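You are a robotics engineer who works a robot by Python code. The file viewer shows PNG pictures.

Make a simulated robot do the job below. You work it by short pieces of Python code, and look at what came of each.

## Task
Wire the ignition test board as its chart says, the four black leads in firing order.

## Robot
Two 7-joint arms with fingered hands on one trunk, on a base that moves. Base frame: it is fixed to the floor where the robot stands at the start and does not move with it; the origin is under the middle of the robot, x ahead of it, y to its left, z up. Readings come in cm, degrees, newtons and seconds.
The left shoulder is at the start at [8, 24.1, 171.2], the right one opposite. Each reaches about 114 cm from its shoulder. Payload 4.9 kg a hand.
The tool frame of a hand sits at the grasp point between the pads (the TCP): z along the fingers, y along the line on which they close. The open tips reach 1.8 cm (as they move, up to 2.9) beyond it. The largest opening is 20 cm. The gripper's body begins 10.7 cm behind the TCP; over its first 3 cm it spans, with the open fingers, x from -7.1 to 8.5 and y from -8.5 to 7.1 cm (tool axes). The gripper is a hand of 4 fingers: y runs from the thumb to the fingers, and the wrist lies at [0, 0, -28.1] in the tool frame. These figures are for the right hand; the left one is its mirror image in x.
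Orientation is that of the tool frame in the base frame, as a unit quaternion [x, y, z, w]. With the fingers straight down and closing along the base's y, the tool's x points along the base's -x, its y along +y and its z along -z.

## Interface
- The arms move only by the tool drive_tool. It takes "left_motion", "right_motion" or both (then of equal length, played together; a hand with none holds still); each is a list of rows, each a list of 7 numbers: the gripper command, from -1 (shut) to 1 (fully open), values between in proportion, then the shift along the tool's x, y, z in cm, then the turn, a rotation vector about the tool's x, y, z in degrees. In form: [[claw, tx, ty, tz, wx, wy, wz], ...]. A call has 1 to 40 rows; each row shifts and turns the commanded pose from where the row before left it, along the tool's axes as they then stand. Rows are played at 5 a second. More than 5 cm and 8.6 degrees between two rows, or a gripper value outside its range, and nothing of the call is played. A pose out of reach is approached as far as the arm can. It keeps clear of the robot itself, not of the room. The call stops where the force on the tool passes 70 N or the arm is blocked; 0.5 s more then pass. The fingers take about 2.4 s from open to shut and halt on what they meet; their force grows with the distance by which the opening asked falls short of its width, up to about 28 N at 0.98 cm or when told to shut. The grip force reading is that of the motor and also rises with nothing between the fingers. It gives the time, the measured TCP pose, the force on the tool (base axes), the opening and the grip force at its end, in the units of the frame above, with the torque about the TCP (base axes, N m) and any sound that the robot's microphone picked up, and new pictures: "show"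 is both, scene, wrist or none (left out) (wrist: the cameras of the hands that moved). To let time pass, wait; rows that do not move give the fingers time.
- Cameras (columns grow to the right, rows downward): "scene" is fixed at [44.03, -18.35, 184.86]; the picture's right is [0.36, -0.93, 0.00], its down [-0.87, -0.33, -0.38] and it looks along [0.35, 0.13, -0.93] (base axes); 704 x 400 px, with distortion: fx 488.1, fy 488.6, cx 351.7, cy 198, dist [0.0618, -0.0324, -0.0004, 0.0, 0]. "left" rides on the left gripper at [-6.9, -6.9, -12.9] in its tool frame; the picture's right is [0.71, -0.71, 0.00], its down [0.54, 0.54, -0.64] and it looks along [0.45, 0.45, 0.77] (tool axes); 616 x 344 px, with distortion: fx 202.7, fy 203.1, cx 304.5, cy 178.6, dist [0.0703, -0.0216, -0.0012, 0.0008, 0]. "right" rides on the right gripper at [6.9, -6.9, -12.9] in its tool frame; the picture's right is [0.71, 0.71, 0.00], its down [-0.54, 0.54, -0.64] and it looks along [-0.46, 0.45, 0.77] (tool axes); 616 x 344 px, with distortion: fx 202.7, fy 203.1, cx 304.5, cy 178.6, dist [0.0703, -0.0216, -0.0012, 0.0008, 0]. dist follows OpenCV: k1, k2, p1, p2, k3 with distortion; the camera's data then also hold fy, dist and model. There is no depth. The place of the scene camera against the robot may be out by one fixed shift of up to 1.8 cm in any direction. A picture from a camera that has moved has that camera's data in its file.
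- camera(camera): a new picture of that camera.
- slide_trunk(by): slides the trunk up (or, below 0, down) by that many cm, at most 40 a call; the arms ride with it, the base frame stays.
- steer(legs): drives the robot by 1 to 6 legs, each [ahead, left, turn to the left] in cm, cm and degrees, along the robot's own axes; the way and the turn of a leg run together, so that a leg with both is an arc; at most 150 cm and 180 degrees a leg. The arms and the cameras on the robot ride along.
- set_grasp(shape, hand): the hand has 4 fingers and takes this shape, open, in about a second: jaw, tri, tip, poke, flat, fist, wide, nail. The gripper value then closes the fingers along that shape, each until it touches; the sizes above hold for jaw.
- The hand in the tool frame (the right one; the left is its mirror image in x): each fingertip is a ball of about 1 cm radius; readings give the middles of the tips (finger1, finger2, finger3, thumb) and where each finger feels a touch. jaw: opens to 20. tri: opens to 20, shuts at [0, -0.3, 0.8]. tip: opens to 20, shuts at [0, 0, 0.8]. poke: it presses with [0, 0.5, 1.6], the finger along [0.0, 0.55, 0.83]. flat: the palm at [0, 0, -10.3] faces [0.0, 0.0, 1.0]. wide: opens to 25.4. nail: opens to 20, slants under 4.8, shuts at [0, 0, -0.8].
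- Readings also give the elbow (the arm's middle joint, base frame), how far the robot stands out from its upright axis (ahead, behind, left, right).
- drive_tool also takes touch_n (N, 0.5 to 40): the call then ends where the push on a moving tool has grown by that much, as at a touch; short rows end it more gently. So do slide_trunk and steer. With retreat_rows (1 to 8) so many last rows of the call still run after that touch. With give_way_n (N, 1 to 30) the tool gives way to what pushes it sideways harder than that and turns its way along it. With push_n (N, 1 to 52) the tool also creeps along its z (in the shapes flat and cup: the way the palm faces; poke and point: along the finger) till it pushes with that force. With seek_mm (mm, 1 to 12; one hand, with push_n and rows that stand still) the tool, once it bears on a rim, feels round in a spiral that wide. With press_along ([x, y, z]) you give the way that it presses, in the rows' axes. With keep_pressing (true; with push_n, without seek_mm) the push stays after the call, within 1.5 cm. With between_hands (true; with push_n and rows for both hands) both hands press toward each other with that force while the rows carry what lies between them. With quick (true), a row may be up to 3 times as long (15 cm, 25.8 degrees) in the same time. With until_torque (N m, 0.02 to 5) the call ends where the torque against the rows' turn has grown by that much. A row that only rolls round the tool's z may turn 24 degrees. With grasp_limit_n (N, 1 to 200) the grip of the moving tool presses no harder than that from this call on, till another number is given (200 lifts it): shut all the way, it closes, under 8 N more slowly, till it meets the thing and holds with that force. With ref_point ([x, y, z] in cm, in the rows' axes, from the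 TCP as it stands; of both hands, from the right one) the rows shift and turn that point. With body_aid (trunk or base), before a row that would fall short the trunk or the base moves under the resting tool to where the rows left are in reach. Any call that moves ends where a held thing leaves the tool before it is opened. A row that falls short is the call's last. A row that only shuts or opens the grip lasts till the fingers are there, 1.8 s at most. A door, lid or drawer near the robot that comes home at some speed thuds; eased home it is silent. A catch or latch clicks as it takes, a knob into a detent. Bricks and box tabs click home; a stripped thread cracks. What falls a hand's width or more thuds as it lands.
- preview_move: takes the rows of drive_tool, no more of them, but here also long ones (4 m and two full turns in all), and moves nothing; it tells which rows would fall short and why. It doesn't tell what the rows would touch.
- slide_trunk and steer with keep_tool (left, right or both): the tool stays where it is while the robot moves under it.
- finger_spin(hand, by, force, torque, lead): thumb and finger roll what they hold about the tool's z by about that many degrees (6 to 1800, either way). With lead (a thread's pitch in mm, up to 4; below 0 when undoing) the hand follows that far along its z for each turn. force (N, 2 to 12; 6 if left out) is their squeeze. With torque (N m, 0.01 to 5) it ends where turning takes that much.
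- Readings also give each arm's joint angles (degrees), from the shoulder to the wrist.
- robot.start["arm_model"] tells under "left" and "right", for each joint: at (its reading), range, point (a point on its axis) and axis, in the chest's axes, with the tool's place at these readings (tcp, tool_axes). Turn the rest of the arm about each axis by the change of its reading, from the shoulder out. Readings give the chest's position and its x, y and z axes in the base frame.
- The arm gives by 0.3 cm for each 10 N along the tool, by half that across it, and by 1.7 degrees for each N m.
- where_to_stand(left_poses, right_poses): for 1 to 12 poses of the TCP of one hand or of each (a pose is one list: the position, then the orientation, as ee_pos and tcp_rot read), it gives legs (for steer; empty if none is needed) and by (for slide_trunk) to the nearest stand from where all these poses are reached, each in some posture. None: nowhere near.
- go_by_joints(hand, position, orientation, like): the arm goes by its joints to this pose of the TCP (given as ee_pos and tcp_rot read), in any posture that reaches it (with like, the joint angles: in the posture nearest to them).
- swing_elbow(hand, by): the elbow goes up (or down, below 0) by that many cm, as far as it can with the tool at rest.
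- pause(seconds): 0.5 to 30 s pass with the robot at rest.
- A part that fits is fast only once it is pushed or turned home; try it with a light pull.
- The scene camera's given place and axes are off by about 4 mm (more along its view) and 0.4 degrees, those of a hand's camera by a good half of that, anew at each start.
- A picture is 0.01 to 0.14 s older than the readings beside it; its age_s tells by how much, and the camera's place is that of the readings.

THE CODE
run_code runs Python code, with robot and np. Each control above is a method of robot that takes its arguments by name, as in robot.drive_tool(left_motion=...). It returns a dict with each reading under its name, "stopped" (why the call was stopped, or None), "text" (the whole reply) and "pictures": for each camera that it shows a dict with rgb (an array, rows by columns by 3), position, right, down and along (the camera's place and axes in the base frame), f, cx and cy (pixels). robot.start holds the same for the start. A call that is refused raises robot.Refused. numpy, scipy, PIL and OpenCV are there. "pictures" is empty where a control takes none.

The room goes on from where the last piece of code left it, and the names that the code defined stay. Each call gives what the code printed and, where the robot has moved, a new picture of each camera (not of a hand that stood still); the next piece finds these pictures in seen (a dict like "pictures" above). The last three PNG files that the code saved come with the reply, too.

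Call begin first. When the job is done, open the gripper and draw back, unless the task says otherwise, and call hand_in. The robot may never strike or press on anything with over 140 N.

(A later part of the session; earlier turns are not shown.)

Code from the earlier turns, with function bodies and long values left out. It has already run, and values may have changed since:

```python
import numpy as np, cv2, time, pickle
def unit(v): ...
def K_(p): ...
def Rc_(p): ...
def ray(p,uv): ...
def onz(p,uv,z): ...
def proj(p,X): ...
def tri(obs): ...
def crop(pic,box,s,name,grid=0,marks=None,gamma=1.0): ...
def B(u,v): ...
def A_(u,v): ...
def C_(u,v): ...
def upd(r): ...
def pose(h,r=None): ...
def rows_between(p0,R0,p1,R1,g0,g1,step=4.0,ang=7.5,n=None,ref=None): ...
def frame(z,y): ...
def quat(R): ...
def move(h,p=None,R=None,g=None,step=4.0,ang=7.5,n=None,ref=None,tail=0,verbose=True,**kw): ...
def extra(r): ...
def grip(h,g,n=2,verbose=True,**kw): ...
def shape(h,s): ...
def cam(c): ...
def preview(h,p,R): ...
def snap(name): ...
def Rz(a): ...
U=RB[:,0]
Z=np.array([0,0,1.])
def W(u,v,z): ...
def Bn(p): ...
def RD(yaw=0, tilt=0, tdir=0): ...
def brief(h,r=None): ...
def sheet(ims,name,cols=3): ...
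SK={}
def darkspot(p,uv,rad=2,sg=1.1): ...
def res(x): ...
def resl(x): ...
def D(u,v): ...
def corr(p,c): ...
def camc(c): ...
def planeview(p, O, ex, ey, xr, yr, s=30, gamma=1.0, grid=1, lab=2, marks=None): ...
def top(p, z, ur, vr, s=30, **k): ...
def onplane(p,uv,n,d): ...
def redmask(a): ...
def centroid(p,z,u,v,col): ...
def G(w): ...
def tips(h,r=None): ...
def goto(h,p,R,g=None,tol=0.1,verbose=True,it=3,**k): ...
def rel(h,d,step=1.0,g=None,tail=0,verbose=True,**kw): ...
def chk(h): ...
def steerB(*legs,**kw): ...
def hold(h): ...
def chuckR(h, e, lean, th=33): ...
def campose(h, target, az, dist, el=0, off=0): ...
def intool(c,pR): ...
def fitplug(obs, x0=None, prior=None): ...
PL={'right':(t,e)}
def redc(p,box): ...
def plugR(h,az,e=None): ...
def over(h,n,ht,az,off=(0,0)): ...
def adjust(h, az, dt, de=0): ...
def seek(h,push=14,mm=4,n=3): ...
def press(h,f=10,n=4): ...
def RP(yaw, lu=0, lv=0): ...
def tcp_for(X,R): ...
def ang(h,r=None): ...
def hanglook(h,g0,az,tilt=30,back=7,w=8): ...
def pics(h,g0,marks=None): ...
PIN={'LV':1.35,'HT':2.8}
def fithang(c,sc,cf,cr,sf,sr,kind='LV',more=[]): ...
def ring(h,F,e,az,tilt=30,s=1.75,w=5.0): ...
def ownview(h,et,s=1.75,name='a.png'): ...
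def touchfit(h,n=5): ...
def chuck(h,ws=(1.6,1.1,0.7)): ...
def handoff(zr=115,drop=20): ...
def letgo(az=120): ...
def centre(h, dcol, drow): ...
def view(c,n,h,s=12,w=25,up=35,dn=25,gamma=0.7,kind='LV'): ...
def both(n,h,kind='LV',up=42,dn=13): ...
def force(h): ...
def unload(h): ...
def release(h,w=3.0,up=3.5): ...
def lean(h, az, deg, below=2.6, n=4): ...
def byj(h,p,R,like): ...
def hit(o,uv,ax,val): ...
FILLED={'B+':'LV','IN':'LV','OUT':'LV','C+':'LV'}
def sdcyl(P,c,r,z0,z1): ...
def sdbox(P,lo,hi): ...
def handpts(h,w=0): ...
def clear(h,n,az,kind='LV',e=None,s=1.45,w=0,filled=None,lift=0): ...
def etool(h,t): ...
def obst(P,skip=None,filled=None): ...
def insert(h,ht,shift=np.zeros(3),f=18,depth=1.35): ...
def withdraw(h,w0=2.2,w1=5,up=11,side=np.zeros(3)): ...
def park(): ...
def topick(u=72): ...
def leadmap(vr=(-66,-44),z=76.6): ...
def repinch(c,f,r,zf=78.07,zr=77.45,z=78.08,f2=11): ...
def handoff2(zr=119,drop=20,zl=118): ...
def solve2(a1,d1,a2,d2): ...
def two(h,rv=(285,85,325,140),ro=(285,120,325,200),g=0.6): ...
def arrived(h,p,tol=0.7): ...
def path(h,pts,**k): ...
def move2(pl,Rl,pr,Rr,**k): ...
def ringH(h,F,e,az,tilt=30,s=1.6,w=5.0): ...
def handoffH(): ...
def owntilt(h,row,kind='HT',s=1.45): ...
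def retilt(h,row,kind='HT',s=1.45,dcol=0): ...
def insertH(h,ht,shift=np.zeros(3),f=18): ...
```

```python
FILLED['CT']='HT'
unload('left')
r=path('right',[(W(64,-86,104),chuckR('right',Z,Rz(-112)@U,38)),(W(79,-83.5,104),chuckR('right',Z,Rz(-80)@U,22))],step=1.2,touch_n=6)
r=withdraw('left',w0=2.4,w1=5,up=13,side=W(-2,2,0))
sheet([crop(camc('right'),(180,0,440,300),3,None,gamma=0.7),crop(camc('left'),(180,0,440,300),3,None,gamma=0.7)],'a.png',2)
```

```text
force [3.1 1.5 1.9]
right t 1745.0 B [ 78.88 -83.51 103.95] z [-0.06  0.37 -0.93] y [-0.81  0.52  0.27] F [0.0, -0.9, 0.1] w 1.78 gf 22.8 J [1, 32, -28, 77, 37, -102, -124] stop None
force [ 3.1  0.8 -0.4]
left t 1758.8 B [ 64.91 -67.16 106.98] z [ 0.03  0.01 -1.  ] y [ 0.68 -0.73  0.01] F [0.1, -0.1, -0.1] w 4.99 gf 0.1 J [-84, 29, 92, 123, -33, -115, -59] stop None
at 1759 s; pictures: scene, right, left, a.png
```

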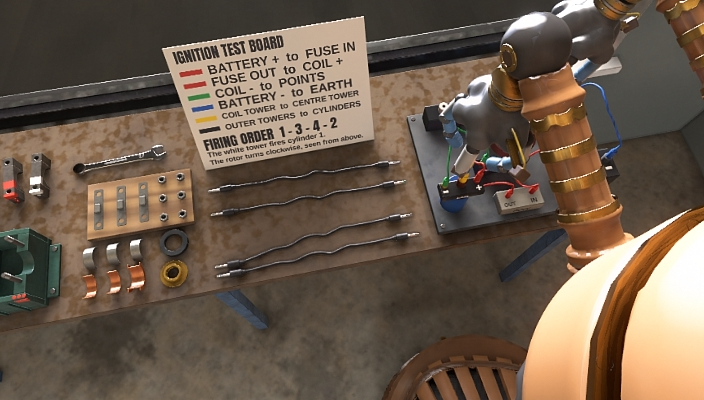

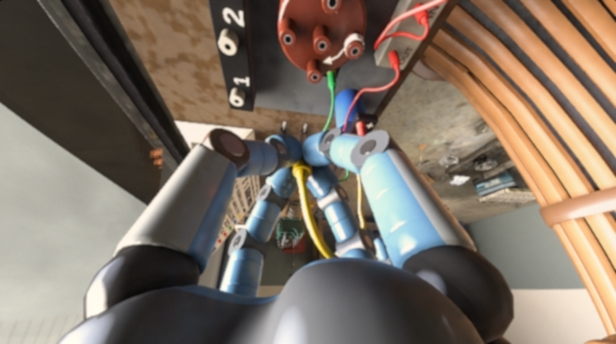

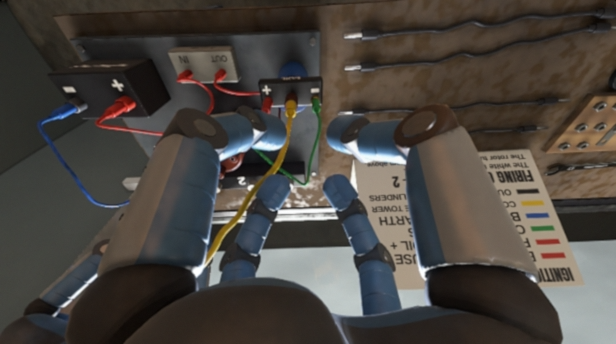

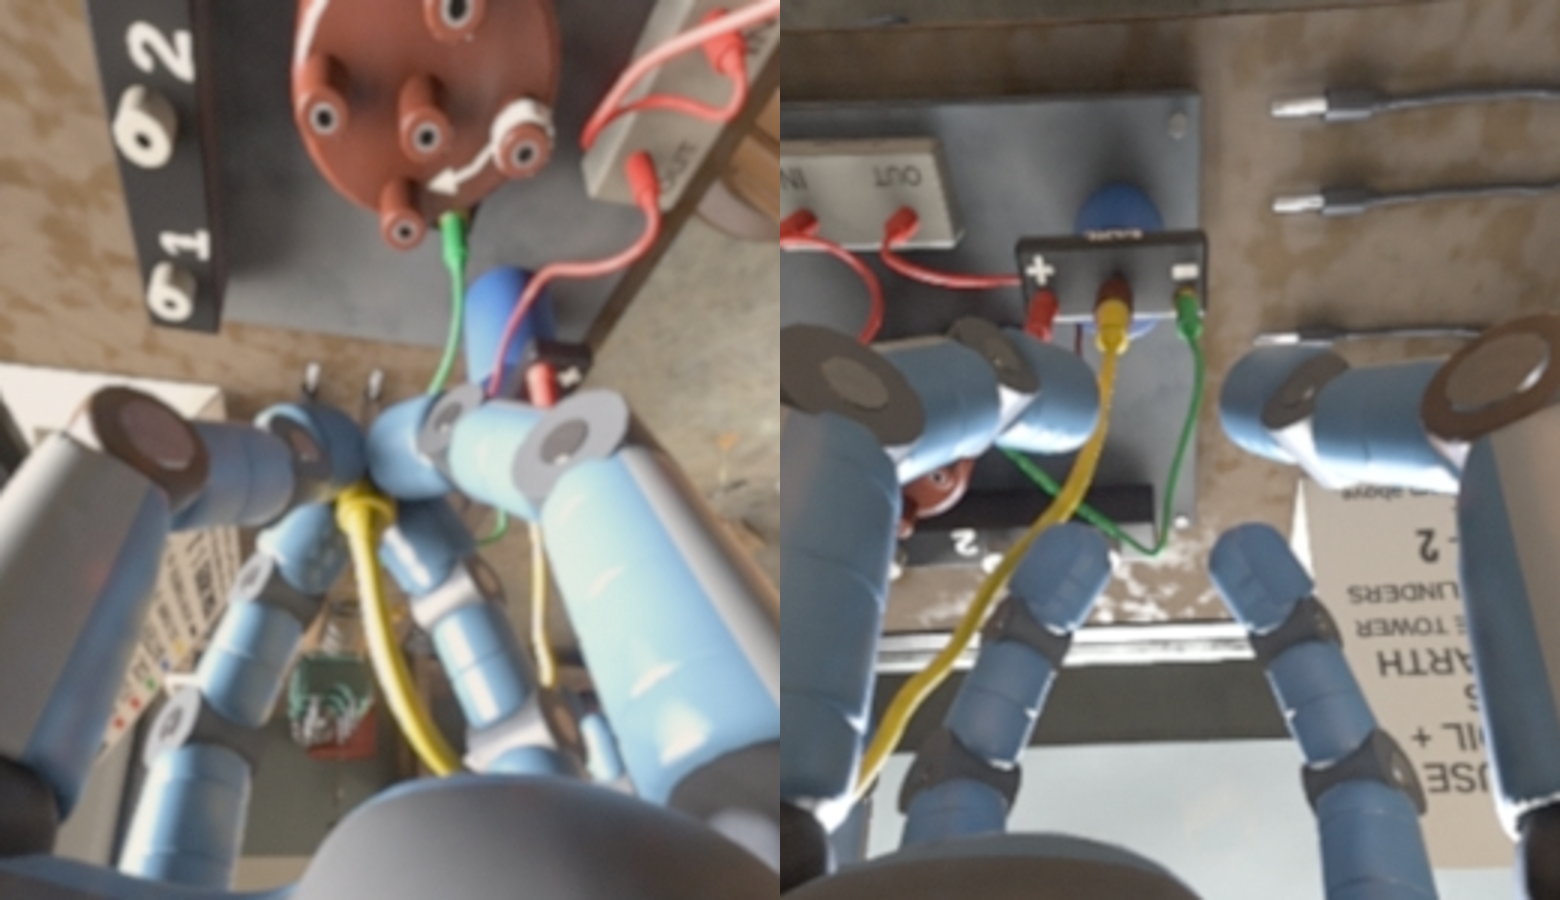

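```python
r=rel('left',W(-4,7,2),0.6,touch_n=4,tail=1);assert not r['stopped']
im=ownview('right',PL['right'][1],1.45,name=None)
p,R=over('right','ctr',4,-85)
path('right',[(p,R)],step=1,touch_n=6)
pv,Rv=campose('left',SK['ctr'],176,31,18,22);print(Bn(pv))
path('left',[(W(54,-66,108),chuckR('left',Z,Rz(176)@U,25)),(pv+W(-7,0,3),Rv),(pv,Rv)],step=2)
two('right',rv=(281,78,329,178),ro=(280,95,326,195))
```

```text
left t 1762.5 B [ 60.87 -60.16 109.  ] z [ 0.03  0.01 -1.  ] y [ 0.68 -0.73  0.01] F [-0.4, 0.0, 0.4] w 4.99 gf 0.0 J [-80, 45, 106, 133, -45, -107, -85] stop None
    [[-3.51, -0.01, 0.81], [0.04, 3.42, 0.94], [3.48, -0.01, 0.9], [0.03, -3.49, 0.86]] None
want front/rear rows [146.48 171.71] px/cm 9.5
right t 1765.8 B [ 76.76 -84.66  97.84] z [ 0.02  0.29 -0.96] y [-0.77  0.62  0.17] F [0.8, -0.1, -1.1] w 1.77 gf 20.8 J [3, 25, -30, 81, 28, -97, -121] stop None
[ 63.61 -83.75  98.87]
left t 1769.9 B [ 55.64 -77.58 103.96] z [ 0.69 -0.05 -0.73] y [ 0.46 -0.74  0.49] F [0.1, 0.9, -0.8] w 5.0 gf 0.1 J [-105, 81, 145, 130, 9, -31, -118] stop None
   >> left hand out of reach, approached as far as the arm can: row 13 (row 13: the arm would meet the robot's body; short by 0.9 cm and 1.0 degrees)
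Traceback (most recent call last):
  File "code210", line 6, in <module>
    path('left',[(W(54,-66,108),chuckR('left',Z,Rz(176)@U,25)),(pv+W(-7,0,3),Rv),(pv,Rv)],step=2)
    ~~~~^^^^^^^^^^^^^^^^^^^^^^^^^^^^^^^^^^^^^^^^^^^^^^^^^^^^^^^^^^^^^^^^^^^^^^^^^^^^^^^^^^^^^^^^^
  File "code189", line 5, in path
    r=_path(h,pts,**k);assert not r['stopped'],r['stopped'];arrived(h,pts[-1][0]);return r
                                                            ~~~~~~~^^^^^^^^^^^^^^
  File "code189", line 2, in arrived
    d=np.linalg.norm(pose(h)[0]-np.array(p));assert d<tol,('not arrived',h,round(d,2),Bn(pose(h)[0]))
                                                    ^^^^^
AssertionError: ('not arrived', 'left', np.float64(11.29), array([ 55.64, -77.58, 103.96]))
at 1770 s; pictures: scene, right, left
```

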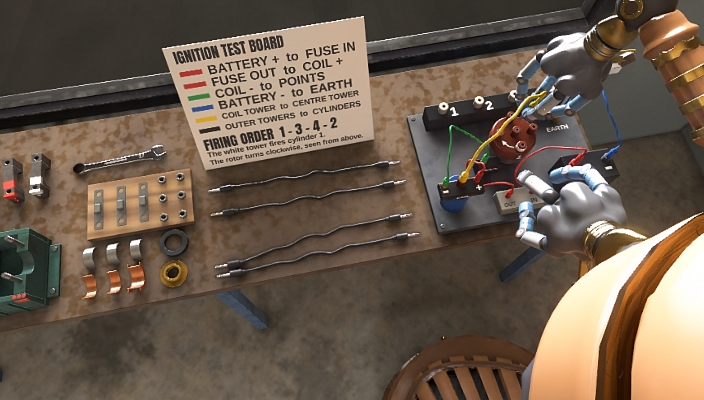

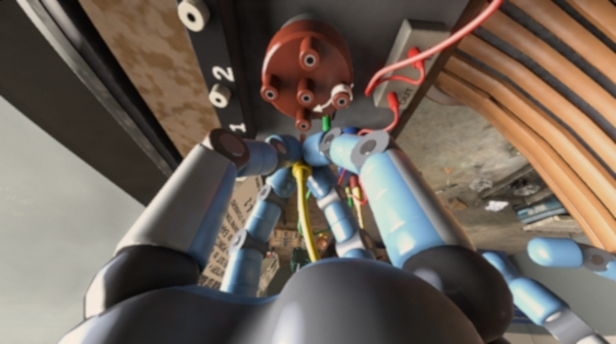

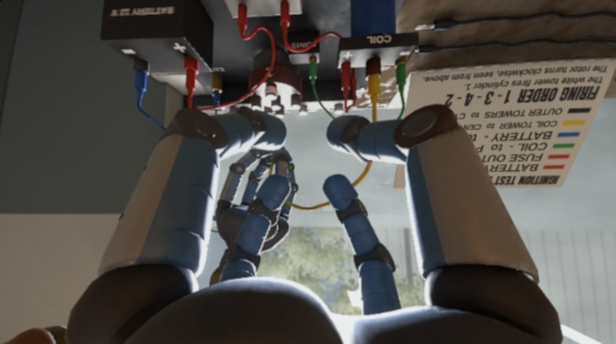

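```python
R0=chuckR('left',Z,Rz(176)@U,35)
path('left',[(W(56,-62,110),R0),(W(60,-48,110),R0)],step=2.5)
byj('left',W(60,-48,110),chuckR('left',Z,Rz(170)@U,40),[-10,-30,0,125,0,-70,-50])
preview('left',pv,Rv)
```

```text
left t 1771.5 B [ 56.02 -64.51 109.03] z [ 0.6  -0.04 -0.8 ] y [ 0.52 -0.75  0.42] F [-0.4, 0.1, -0.4] w 5.0 gf 0.0 J [-100, 73, 143, 146, -1, -59, -109] stop None
   >> left hand out of reach, approached as far as the arm can: row 6 (row 6: joint 4 at its end (1 is at the shoulder); short by 0.4 cm and 0.0 degrees)
Traceback (most recent call last):
  File "code211", line 2, in <module>
    path('left',[(W(56,-62,110),R0),(W(60,-48,110),R0)],step=2.5)
    ~~~~^^^^^^^^^^^^^^^^^^^^^^^^^^^^^^^^^^^^^^^^^^^^^^^^^^^^^^^^^
  File "code189", line 5, in path
    r=_path(h,pts,**k);assert not r['stopped'],r['stopped'];arrived(h,pts[-1][0]);return r
                                                            ~~~~~~~^^^^^^^^^^^^^^
  File "code189", line 2, in arrived
    d=np.linalg.norm(pose(h)[0]-np.array(p));assert d<tol,('not arrived',h,round(d,2),Bn(pose(h)[0]))
                                                    ^^^^^
AssertionError: ('not arrived', 'left', np.float64(17.01), array([ 56.02, -64.51, 109.03]))
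at 1771 s; pictures: scene, left
```

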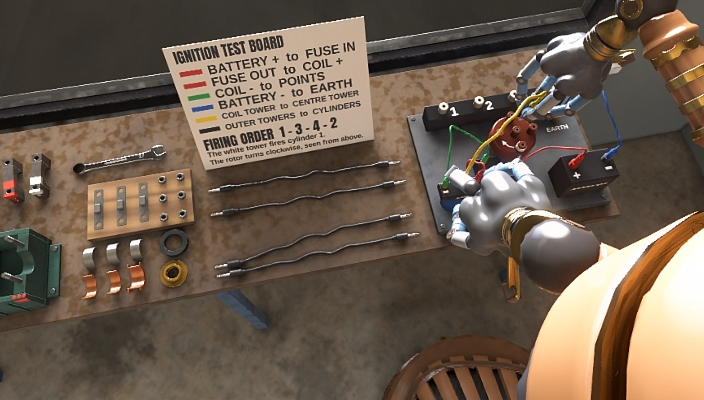

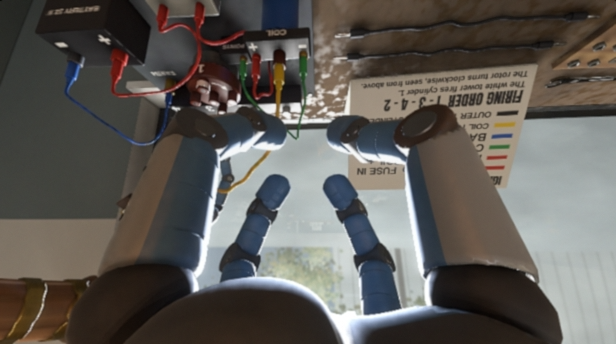

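```python
path('left',[(W(60,-56,108),chuckR('left',Z,Rz(170)@U,18)),(W(66,-44,108),chuckR('left',Z,Rz(160)@U,15))],step=2.5)
byj('left',W(66,-44,108),chuckR('left',Z,Rz(160)@U,30),[10,-25,0,125,10,-85,-60])
preview('left',pv,Rv)
```

```text
left t 1774.3 B [ 66.05 -44.   107.72] z [ 0.24 -0.09 -0.97] y [ 0.4  -0.9   0.19] F [0.5, 0.1, 0.0] w 5.0 gf 0.0 J [-54, 39, 108, 131, -24, -108, -123] stop None
left t 1781.0 B [ 65.87 -43.81 108.05] z [ 0.47 -0.17 -0.87] y [ 0.33 -0.87  0.35] F [-1.0, -0.2, 0.3] w 5.0 gf 0.2 J [13, -14, 19, 135, 22, -97, -75] stop None
every row is in reach
left fingertips at the last pose, as now bent (base frame): [[98.7, -40.7, 96.5], [101.3, -39.2, 100.4], [99.0, -34.9, 100.5], [96.4, -36.3, 96.4]]
at 1781 s; pictures: scene, left
```

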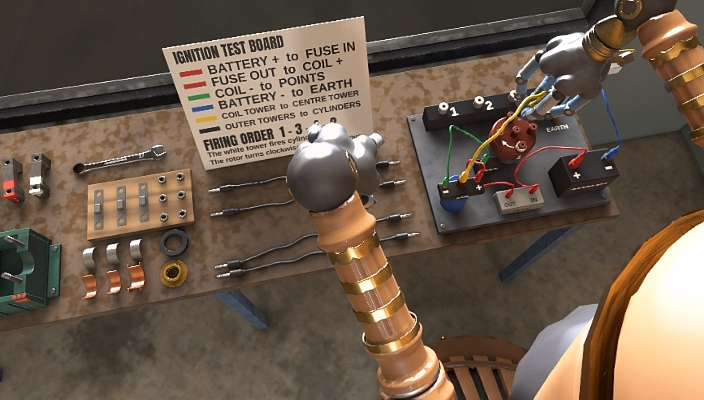

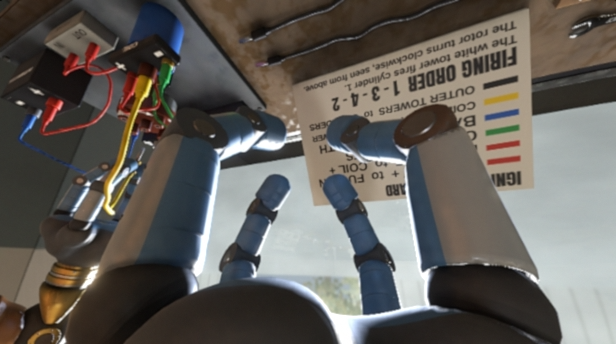

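```python
pv,Rv=campose('left',SK['ctr'],168,31,18,22)
path('left',[(W(59,-60,106),chuckR('left',Z,Rz(160)@U,35)),(W(58.5,-78,102),chuckR('left',Z,Rz(165)@U,48)),(pv,Rv)],step=2)
p,R=over('right','ctr',1.5,-85)
goto('right',p,R,step=0.6,it=2,touch_n=4)
two('right',rv=(281,78,329,178),ro=(280,95,326,195))
```

```text
left t 1786.9 B [ 63.96 -82.22  98.98] z [ 0.79 -0.17 -0.59] y [ 0.26 -0.78  0.57] F [-0.5, -0.2, -0.8] w 5.0 gf 0.1 J [1, -23, -30, 115, -40, -47, -8] stop None
right t 1789.4 B [ 76.89 -84.74  95.27] z [ 0.02  0.3  -0.95] y [-0.76  0.62  0.17] F [0.1, 0.0, -0.2] w 1.77 gf 21.2 J [3, 24, -30, 78, 28, -93, -123] stop None
right az: viewer 78 own -176
at 1789 s; pictures: scene, right, left, a.png
```

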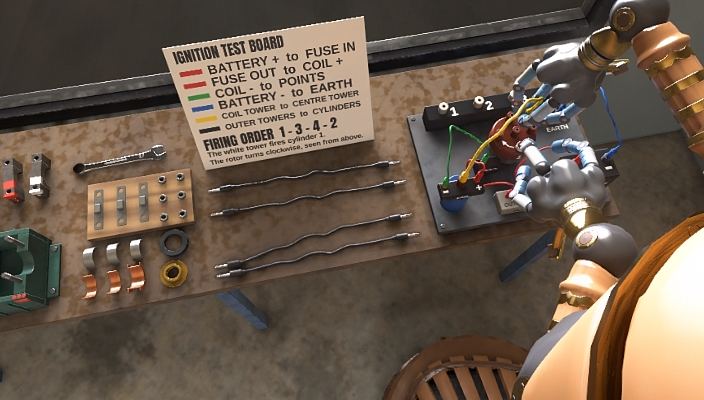

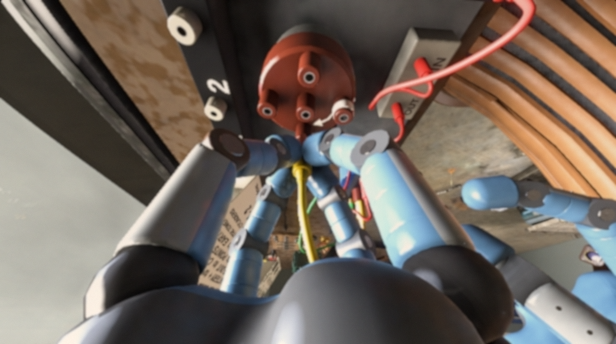

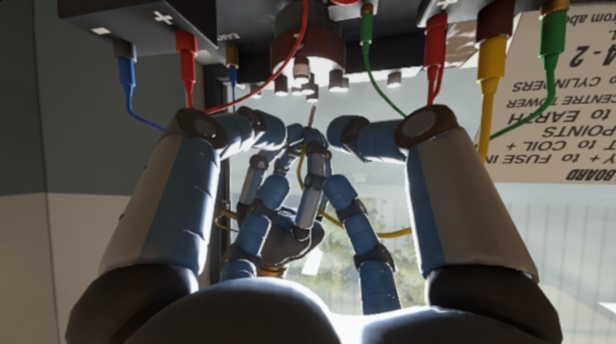

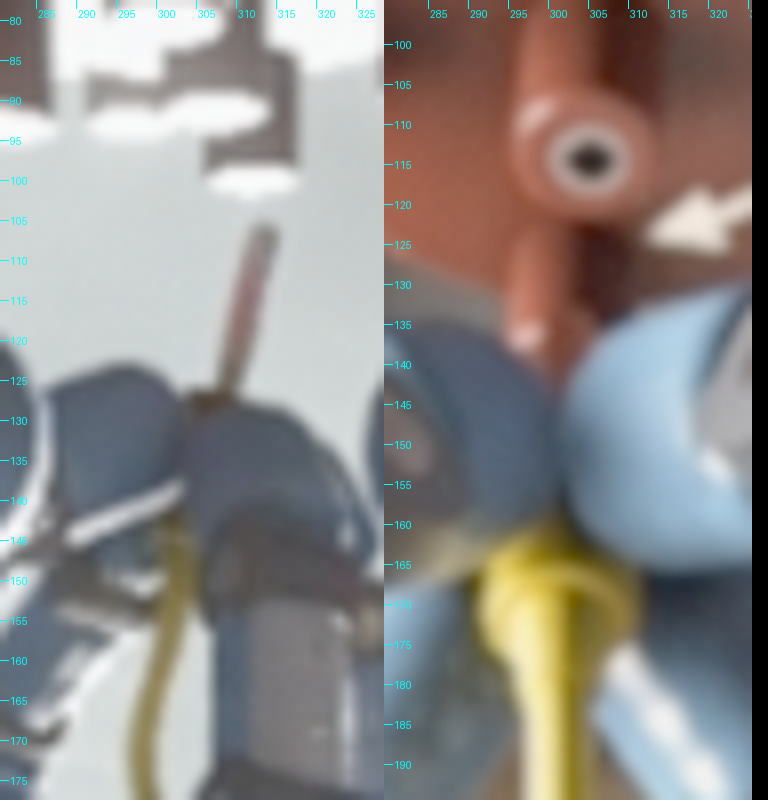

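```python
def settilt(h,t,kind='HT',s=1.45,side=0):
    c0=PL[h][0]+(PIN[kind]+s)*PL[h][1];e=etool(h,t)
    right=np.array([.7071,.7071,0]) if h=='right' else np.array([.7071,-.7071,0]);e=unit(e+right*np.radians(side))
    PL[h]=(c0-(PIN[kind]+s)*e,e)
settilt('right',3)
p,R=over('right','ctr',1.0,-85)
goto('right',p,R,step=0.6,it=2,touch_n=4)
print(proj(camc('left'),[SK[k]-0.4*Z for k in('ctr','t1','tF','tL','tR','c3')]))
two('right',rv=(283,75,331,155),ro=(280,95,326,195),g=0.9)
```

```text
right t 1792.2 B [ 77.01 -84.58  94.85] z [-0.    0.05 -1.  ] y [-0.76  0.64  0.04] F [-0.2, -0.6, -0.4] w 1.77 gf 21.0 J [0, 28, -35, 75, 19, -97, -116] stop None
[[305.57  91.79]
 [299.35  81.07]
 [310.44 100.38]
 [332.96  90.07]
 [279.72  93.93]
 [295.85  93.53]]
right az: viewer 78 own -175
at 1792 s; pictures: scene, right, a.png
```

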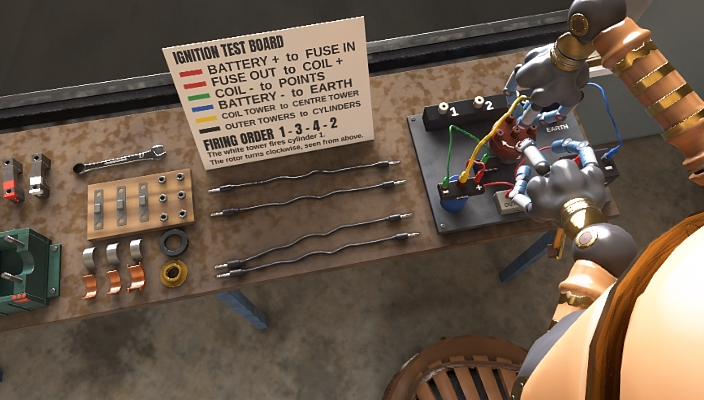

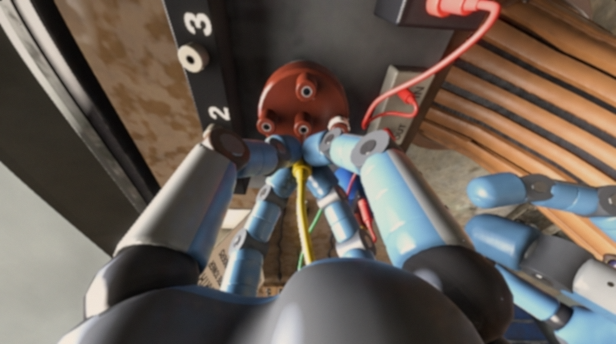

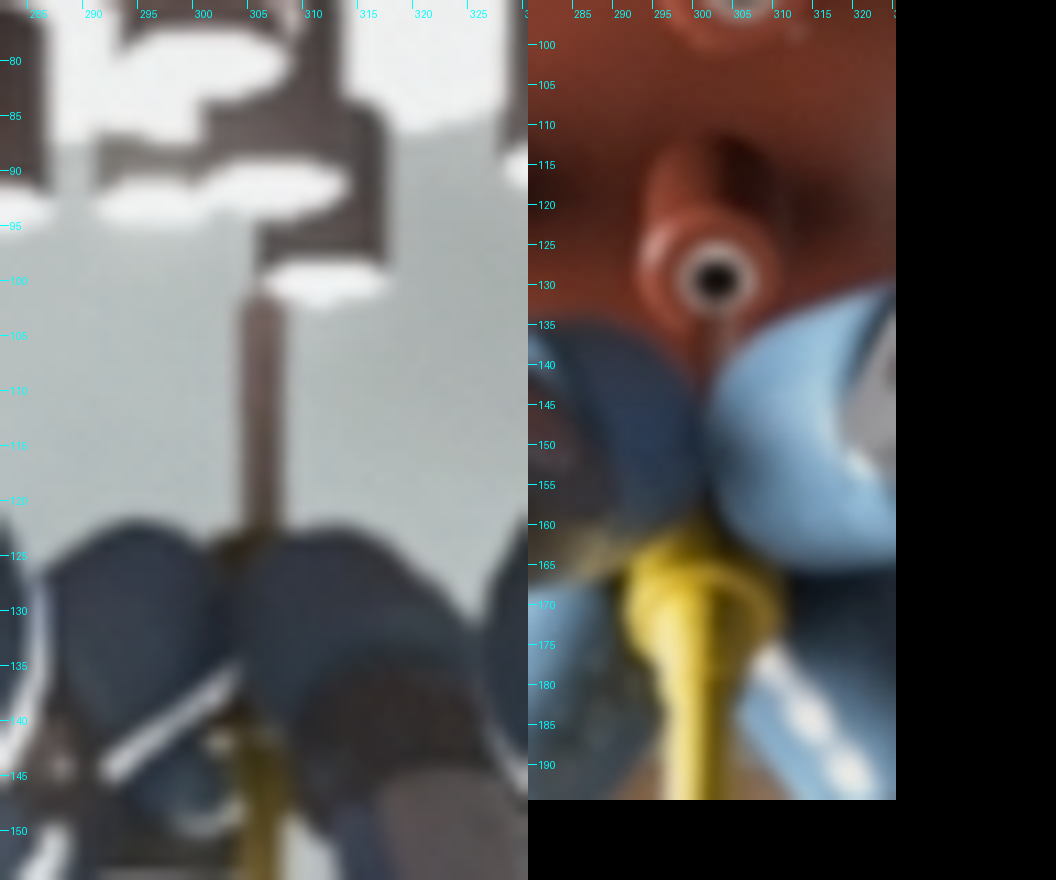

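```python
r=insertH('right',1.4,solve2(78,0.13,-175,0.06),f=25)
two('right',rv=(283,70,331,150),ro=(280,95,326,195),g=0.8)
```

```text
touch at depth 0.79 True
right t 1799.4 B [ 76.79 -84.52  92.02] z [-0.    0.05 -1.  ] y [-0.76  0.64  0.03] F [2.3, -0.1, 4.6] w 1.77 gf 21.8 J [-1, 28, -35, 72, 18, -93, -116] stop None
   went [ 0.06  0.04 -0.64] [[0.83, 0.04, 0.54], [0.03, 0.65, 0.47], [-0.6, -0.16, 0.45], [0.01, -0.84, 0.63]]
depth 1.43
right t 1801.9 B [ 76.92 -84.54  90.49] z [ 0.    0.05 -1.  ] y [-0.76  0.64  0.03] F [-2.7, -5.9, 24.1] w 1.81 gf 22.5 J [-1, 28, -35, 69, 18, -91, -117] stop None
   >> heard: snap
   went [ 0.13 -0.02 -1.53] [[0.86, -0.03, 0.6], [0.08, 0.66, 0.52], [-0.69, -0.07, 0.44], [-0.05, -0.81, 0.6]]
depth 2.96
right az: viewer 78 own -175
at 1802 s; pictures: scene, right, a.png
```

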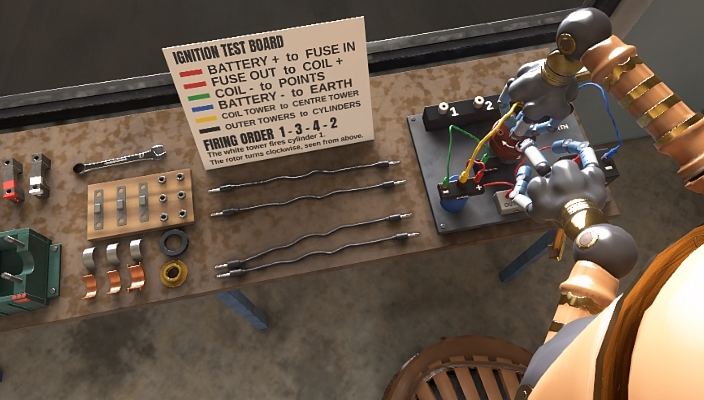

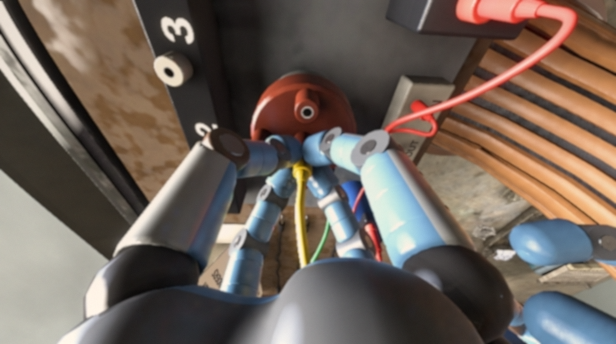

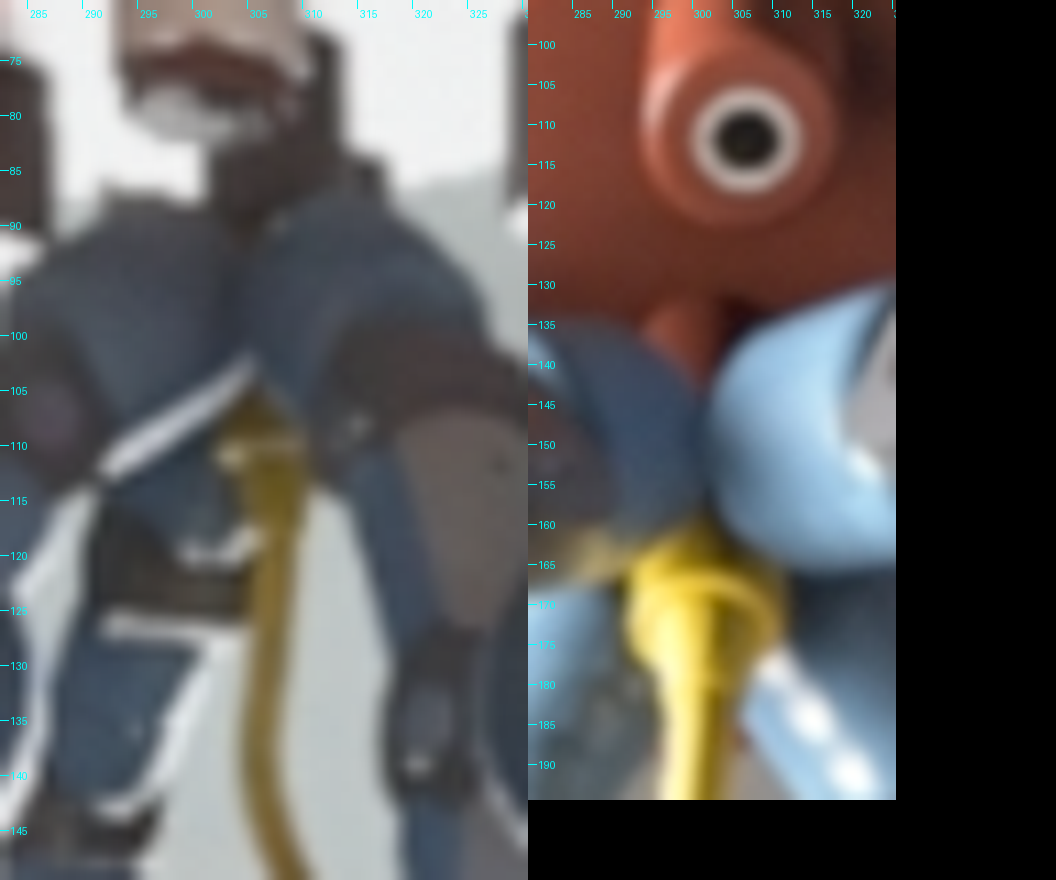

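```python
FILLED['ctr']='HT'
r=withdraw('right',w0=2.4,w1=5,up=15,side=W(0,-3,0));assert not r['stopped']
c1=camc('left')
path('left',[(W(57,-79,103),chuckR('left',Z,Rz(165)@U,48)),(W(58,-60,107),chuckR('left',Z,Rz(160)@U,35)),(W(62,-40,108),chuckR('left',Z,Rz(160)@U,25))],step=2.5)
park()
sc=camc('scene');crop(sc,(400,70,650,250),6,'a.png');crop(c1,(120,0,600,220),3,'b.png',gamma=0.7)
```

```text
force [ 2.9 -2.4  2.3]
right t 1818.9 B [ 76.9  -87.36 108.07] z [-0.    0.05 -1.  ] y [-0.76  0.65  0.04] F [0.0, -1.3, -0.3] w 4.94 gf 0.1 J [1, 32, -33, 88, 22, -113, -115] stop None
left t 1824.5 B [ 62.07 -40.04 107.87] z [ 0.4  -0.15 -0.9 ] y [ 0.36 -0.88  0.3 ] F [-0.4, 0.1, -0.5] w 5.0 gf 0.2 J [-8, -19, 42, 137, 28, -99, -72] stop None
right t 1826.9 B [ 62.01 -92.25 112.01] z [ 0.17  0.47 -0.87] y [-0.46  0.82  0.35] F [-0.2, 0.2, -0.1] w 4.97 gf 0.1 J [22, 6, -27, 122, 35, -115, -102] stop None
at 1827 s; pictures: scene, right, left, a.png, b.png
```

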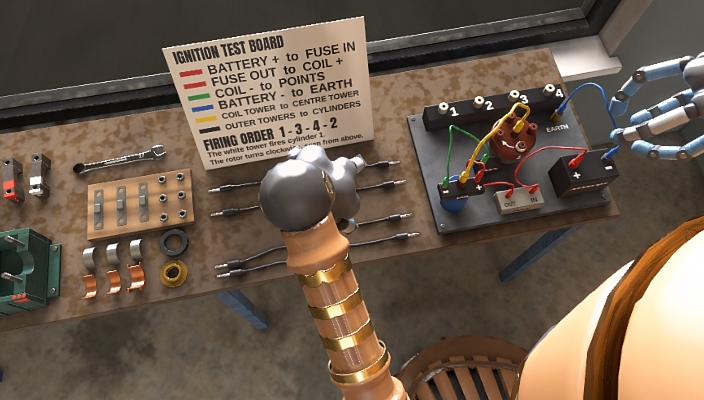

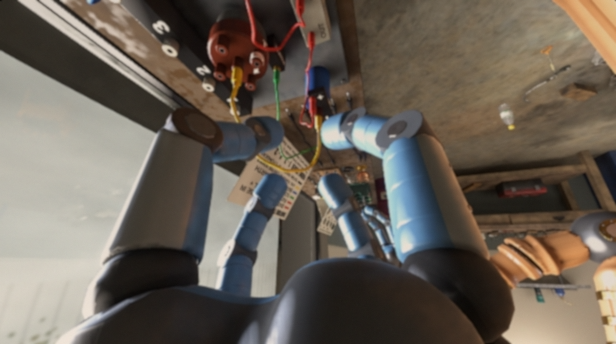

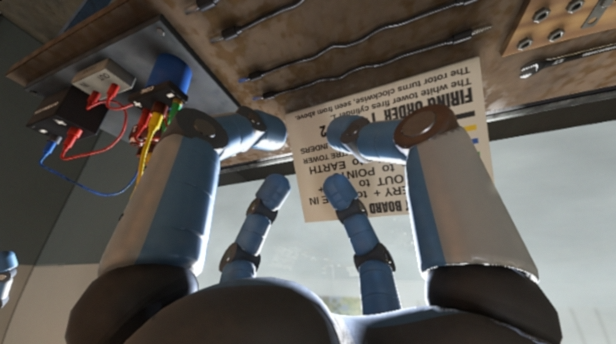

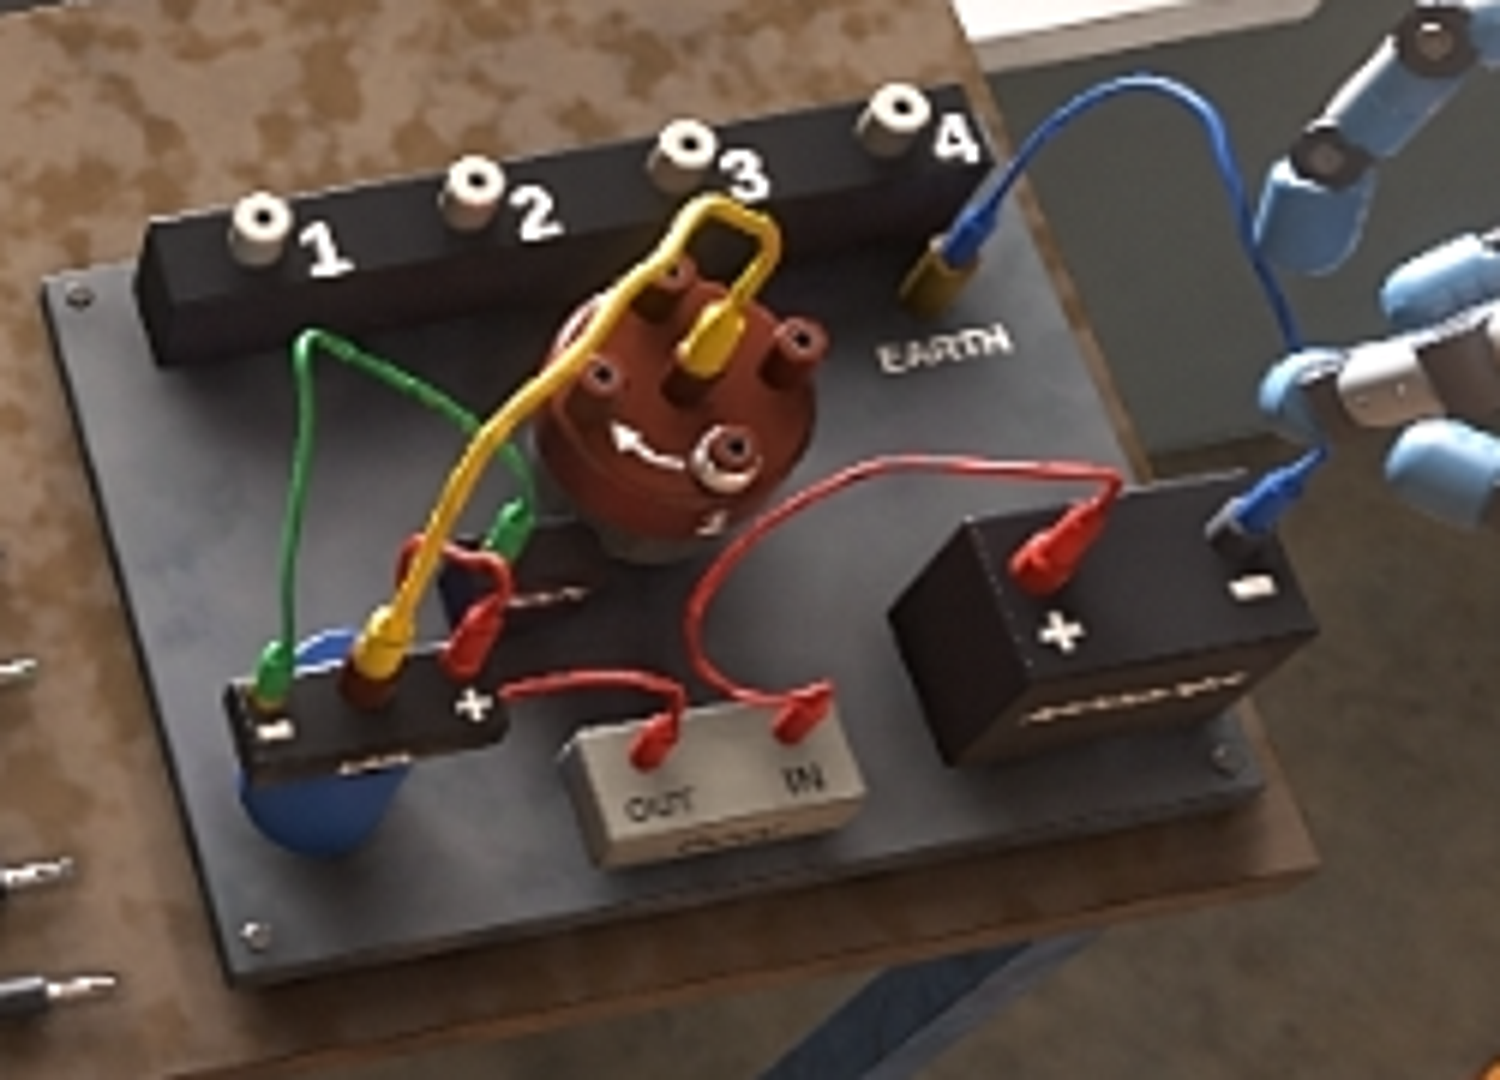

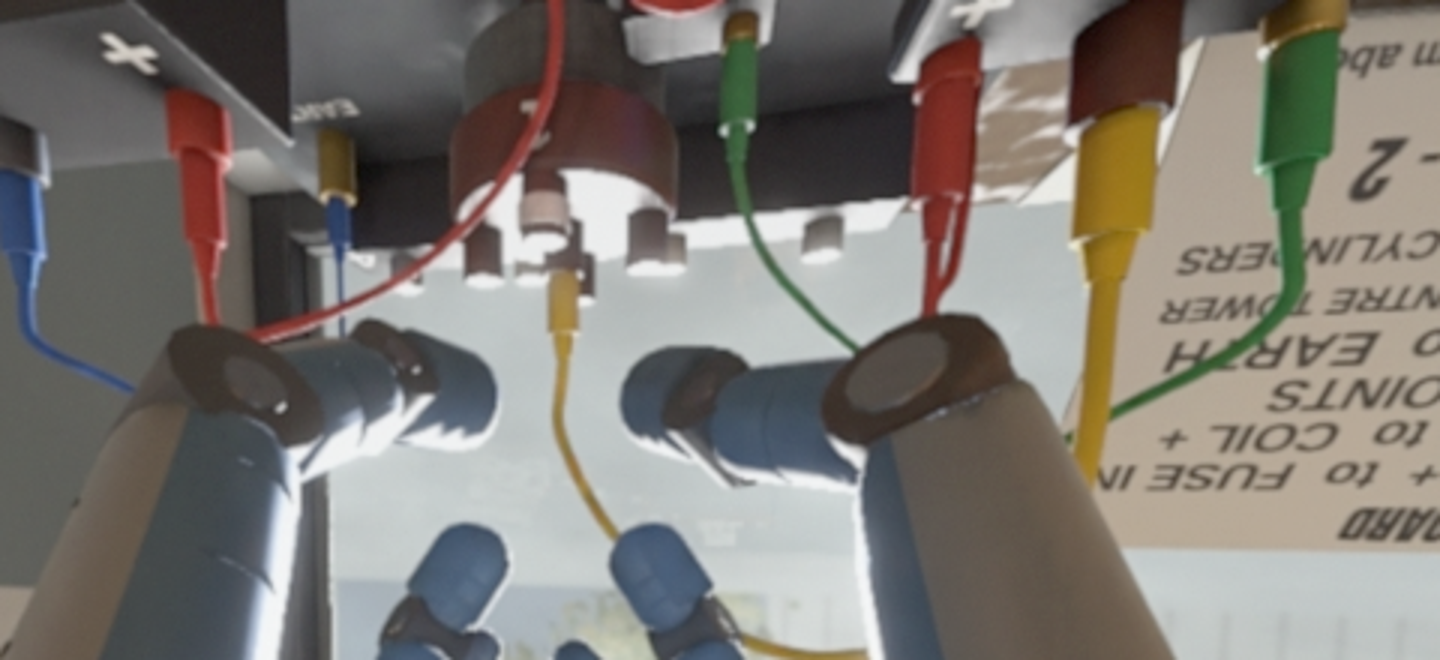

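```python
def topick2(yaw=-90,u=73):
    p,R=pose('left')
    byj('left',W(68,-38,104),RP(yaw,-4,3),[90,28,-85,112,32,-104,22+(yaw+90)])
    shape('left','tip');grip('left',G(1.7),verbose=False)
    path('left',[(W(u,-44,98),RP(yaw,0,3))],step=2.5)
topick2();c=leadmap(z=76.7)
```

```text
left t 1834.1 B [ 68.03 -38.   103.93] z [ 0.07 -0.05 -1.  ] y [1.   0.01 0.07] F [-0.8, -0.7, 0.2] w 5.0 gf 0.0 J [104, 39, -98, 118, 42, -101, 22] stop None
left t 1840.4 B [ 72.98 -43.89  98.03] z [ 0.01 -0.05 -1.  ] y [1.   0.01 0.  ] F [0.1, 0.0, 0.3] w 1.8 gf 0.1 J [88, 42, -98, 105, 44, -94, 31] stop None
at 1840 s; pictures: scene, left, a.png
```

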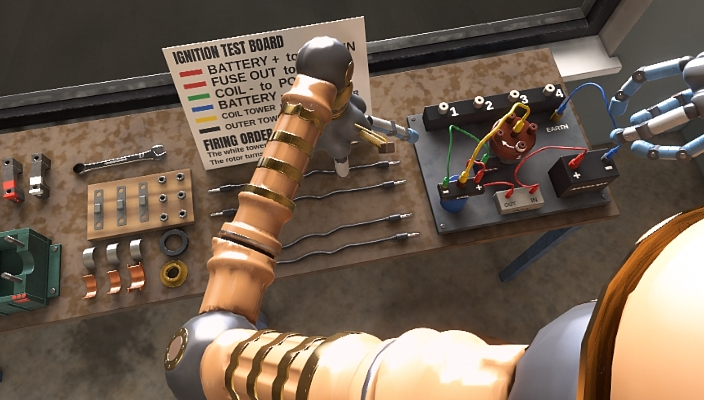

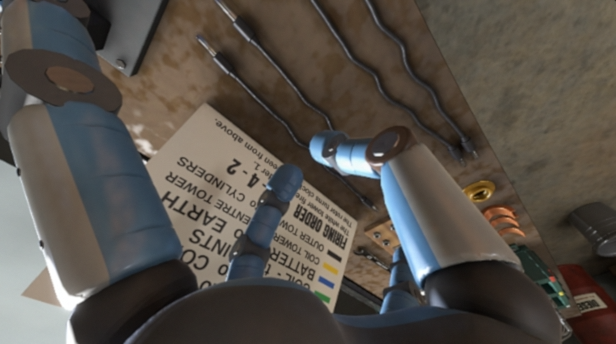

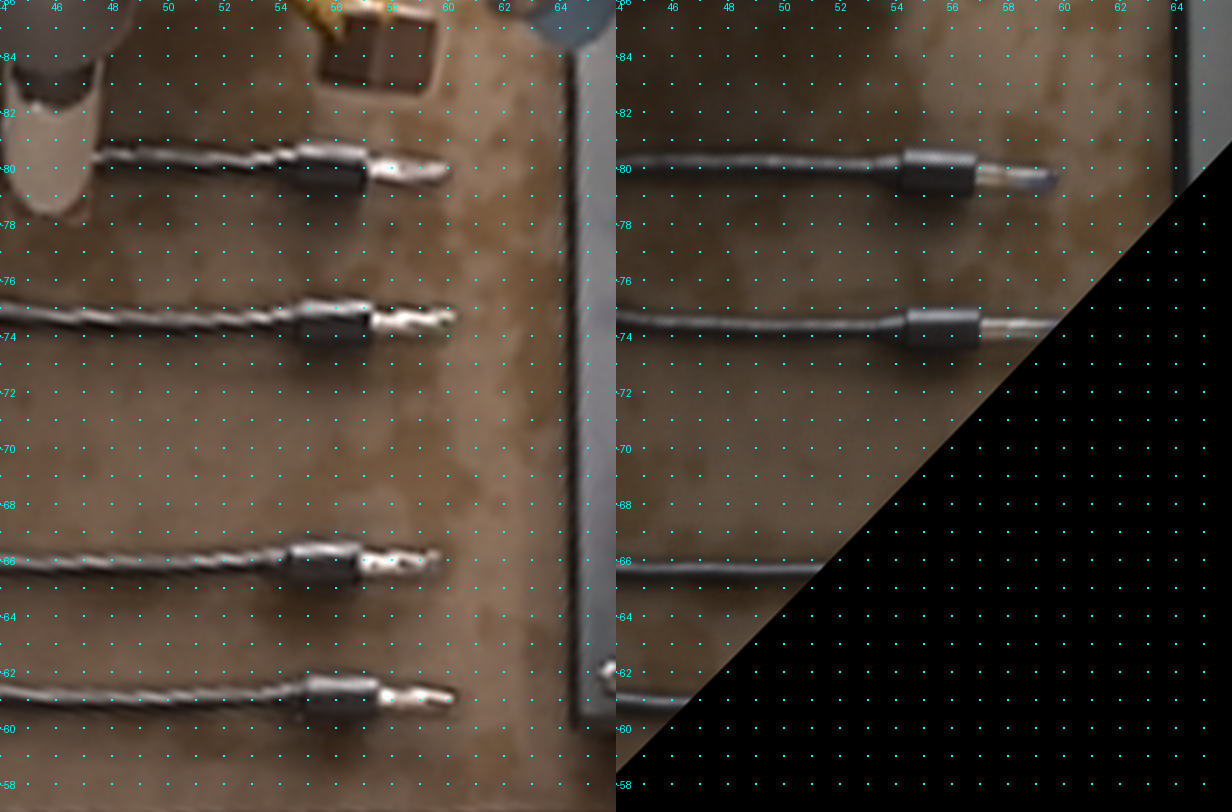

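```python
def pickup(u,v,R,w=1.9):
    grip('left',G(w),verbose=False)
    path('left',[(tcp_for(W(u-1.5,-44,90),R),R),(tcp_for(W(u,-45,82),R),R),(tcp_for(W(u,v,80.2),R),R)],step=1.5)
    goto('left',tcp_for(W(u,v,79.2),R),R,step=1,it=2,touch_n=3)
    r=rel('left',-2.6*Z,0.15,touch_n=3);extra(r)
    r=grip('left',-1,n=4,grasp_limit_n=6);ang('left')
def hop(pts,R,down=1.3):
    r=rel('left',2.9*Z,0.6,tail=0,verbose=False);ang('left')
    r=path('left',[(tcp_for(W(u,v,80.1),R),R) for u,v in pts],step=1.0,touch_n=5);ang('left')
    r=rel('left',W(0,0,-down),0.35,tail=2);ang('left')
R=RP(-91,0,3)
pickup(79.9,-55.55,R)
hop([(82,-58),(82.3,-63.0)],RP(-90,0,3))
c=camc('left');crop(c,(250,105,360,205),8,'a.png',gamma=0.55,grid=10)
```

```text
left t 1845.8 B [ 79.67 -55.52  80.95] z [-0.   -0.06 -1.  ] y [ 1.   -0.02  0.  ] F [-0.5, 0.2, 0.5] w 1.8 gf 0.0 J [60, 35, -90, 73, 39, -74, 30] stop None
left t 1848.1 B [ 79.97 -55.45  80.03] z [ 0.01 -0.06 -1.  ] y [ 1.   -0.02  0.01] F [0.4, -0.2, -0.4] w 1.8 gf 0.1 J [59, 35, -90, 71, 39, -73, 30] stop None
left t 1851.9 B [ 80.03 -55.56  78.06] z [ 0.01 -0.06 -1.  ] y [ 1.   -0.02  0.01] F [-0.6, 0.8, 0.7] w 1.79 gf 0.0 J [57, 35, -90, 67, 40, -70, 29] stop stopped in row 17 (left hand): the force on the tool changed by as much as was asked; the commanded pose now lies on the row's line, as far along as the tool got
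    [[-14.6, -0.04, -1.31], [0.02, 1.93, 0.76], [14.54, 0.09, -1.27], [0.01, -1.94, 0.72]] [None, [0.57, 1.66, 1.96], None, [0.17, -1.42, 1.38]]
   >> stopped in row 17 (left hand): the force on the tool changed by as much as was asked; the commanded pose now lies on the row's line, as far along as the tool got
left w 1.05 gf 5.9 [[-13.13, -0.09, -0.09], [0.03, 1.36, 0.83], [13.14, 0.03, -0.26], [0.0, -1.44, 0.85]] [('left_touch', [None, [-0.02, 0.62, 1.02], None, [-0.02, -0.78, 0.96]])] [-0.4, -0.3, 0.3] None
   t 1853.2 w 1.05 gf 5.9 tips [ 0.03  1.36  0.83  0.   -1.44  0.85] contact [-0.02  0.62  1.02 -0.02 -0.78  0.96] angle 12.1 None
   t 1854.6 w 1.05 gf 6.4 tips [ 0.03  1.36  0.83  0.   -1.44  0.85] contact [-0.03  0.62  1.05  0.   -0.77  1.01] angle 15.1 None
left t 1858.4 B [ 82.23 -63.12  80.96] z [-0.   -0.05 -1.  ] y [ 1.  0. -0.] F [-1.1, 0.5, 0.2] w 1.05 gf 6.2 J [46, 37, -84, 66, 41, -72, 37] stop None
   t 1858.4 w 1.05 gf 6.2 tips [ 0.03  1.36  0.83  0.   -1.44  0.85] contact [-0.01  0.59  0.9   0.02 -0.77  1.04] angle 10.2 None
left t 1859.7 B [ 82.26 -63.01  79.62] z [-0.   -0.05 -1.  ] y [ 1.  0. -0.] F [0.1, -0.8, 1.6] w 1.06 gf 6.1 J [44, 37, -84, 63, 41, -71, 36] stop None
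    [[-12.25, 0.0, 0.43], [-0.03, 1.27, 0.68], [11.73, -0.01, 0.47], [0.0, -1.44, 0.85]] [None, [0.05, 0.57, 0.99], None, [-0.03, -0.84, 1.02]]
   t 1859.7 w 1.06 gf 6.1 tips [-0.03  1.27  0.68  0.   -1.44  0.85] contact [ 0.05  0.57  0.99 -0.03 -0.84  1.02] angle 20.3 None
at 1860 s; pictures: scene, left, a.png
```

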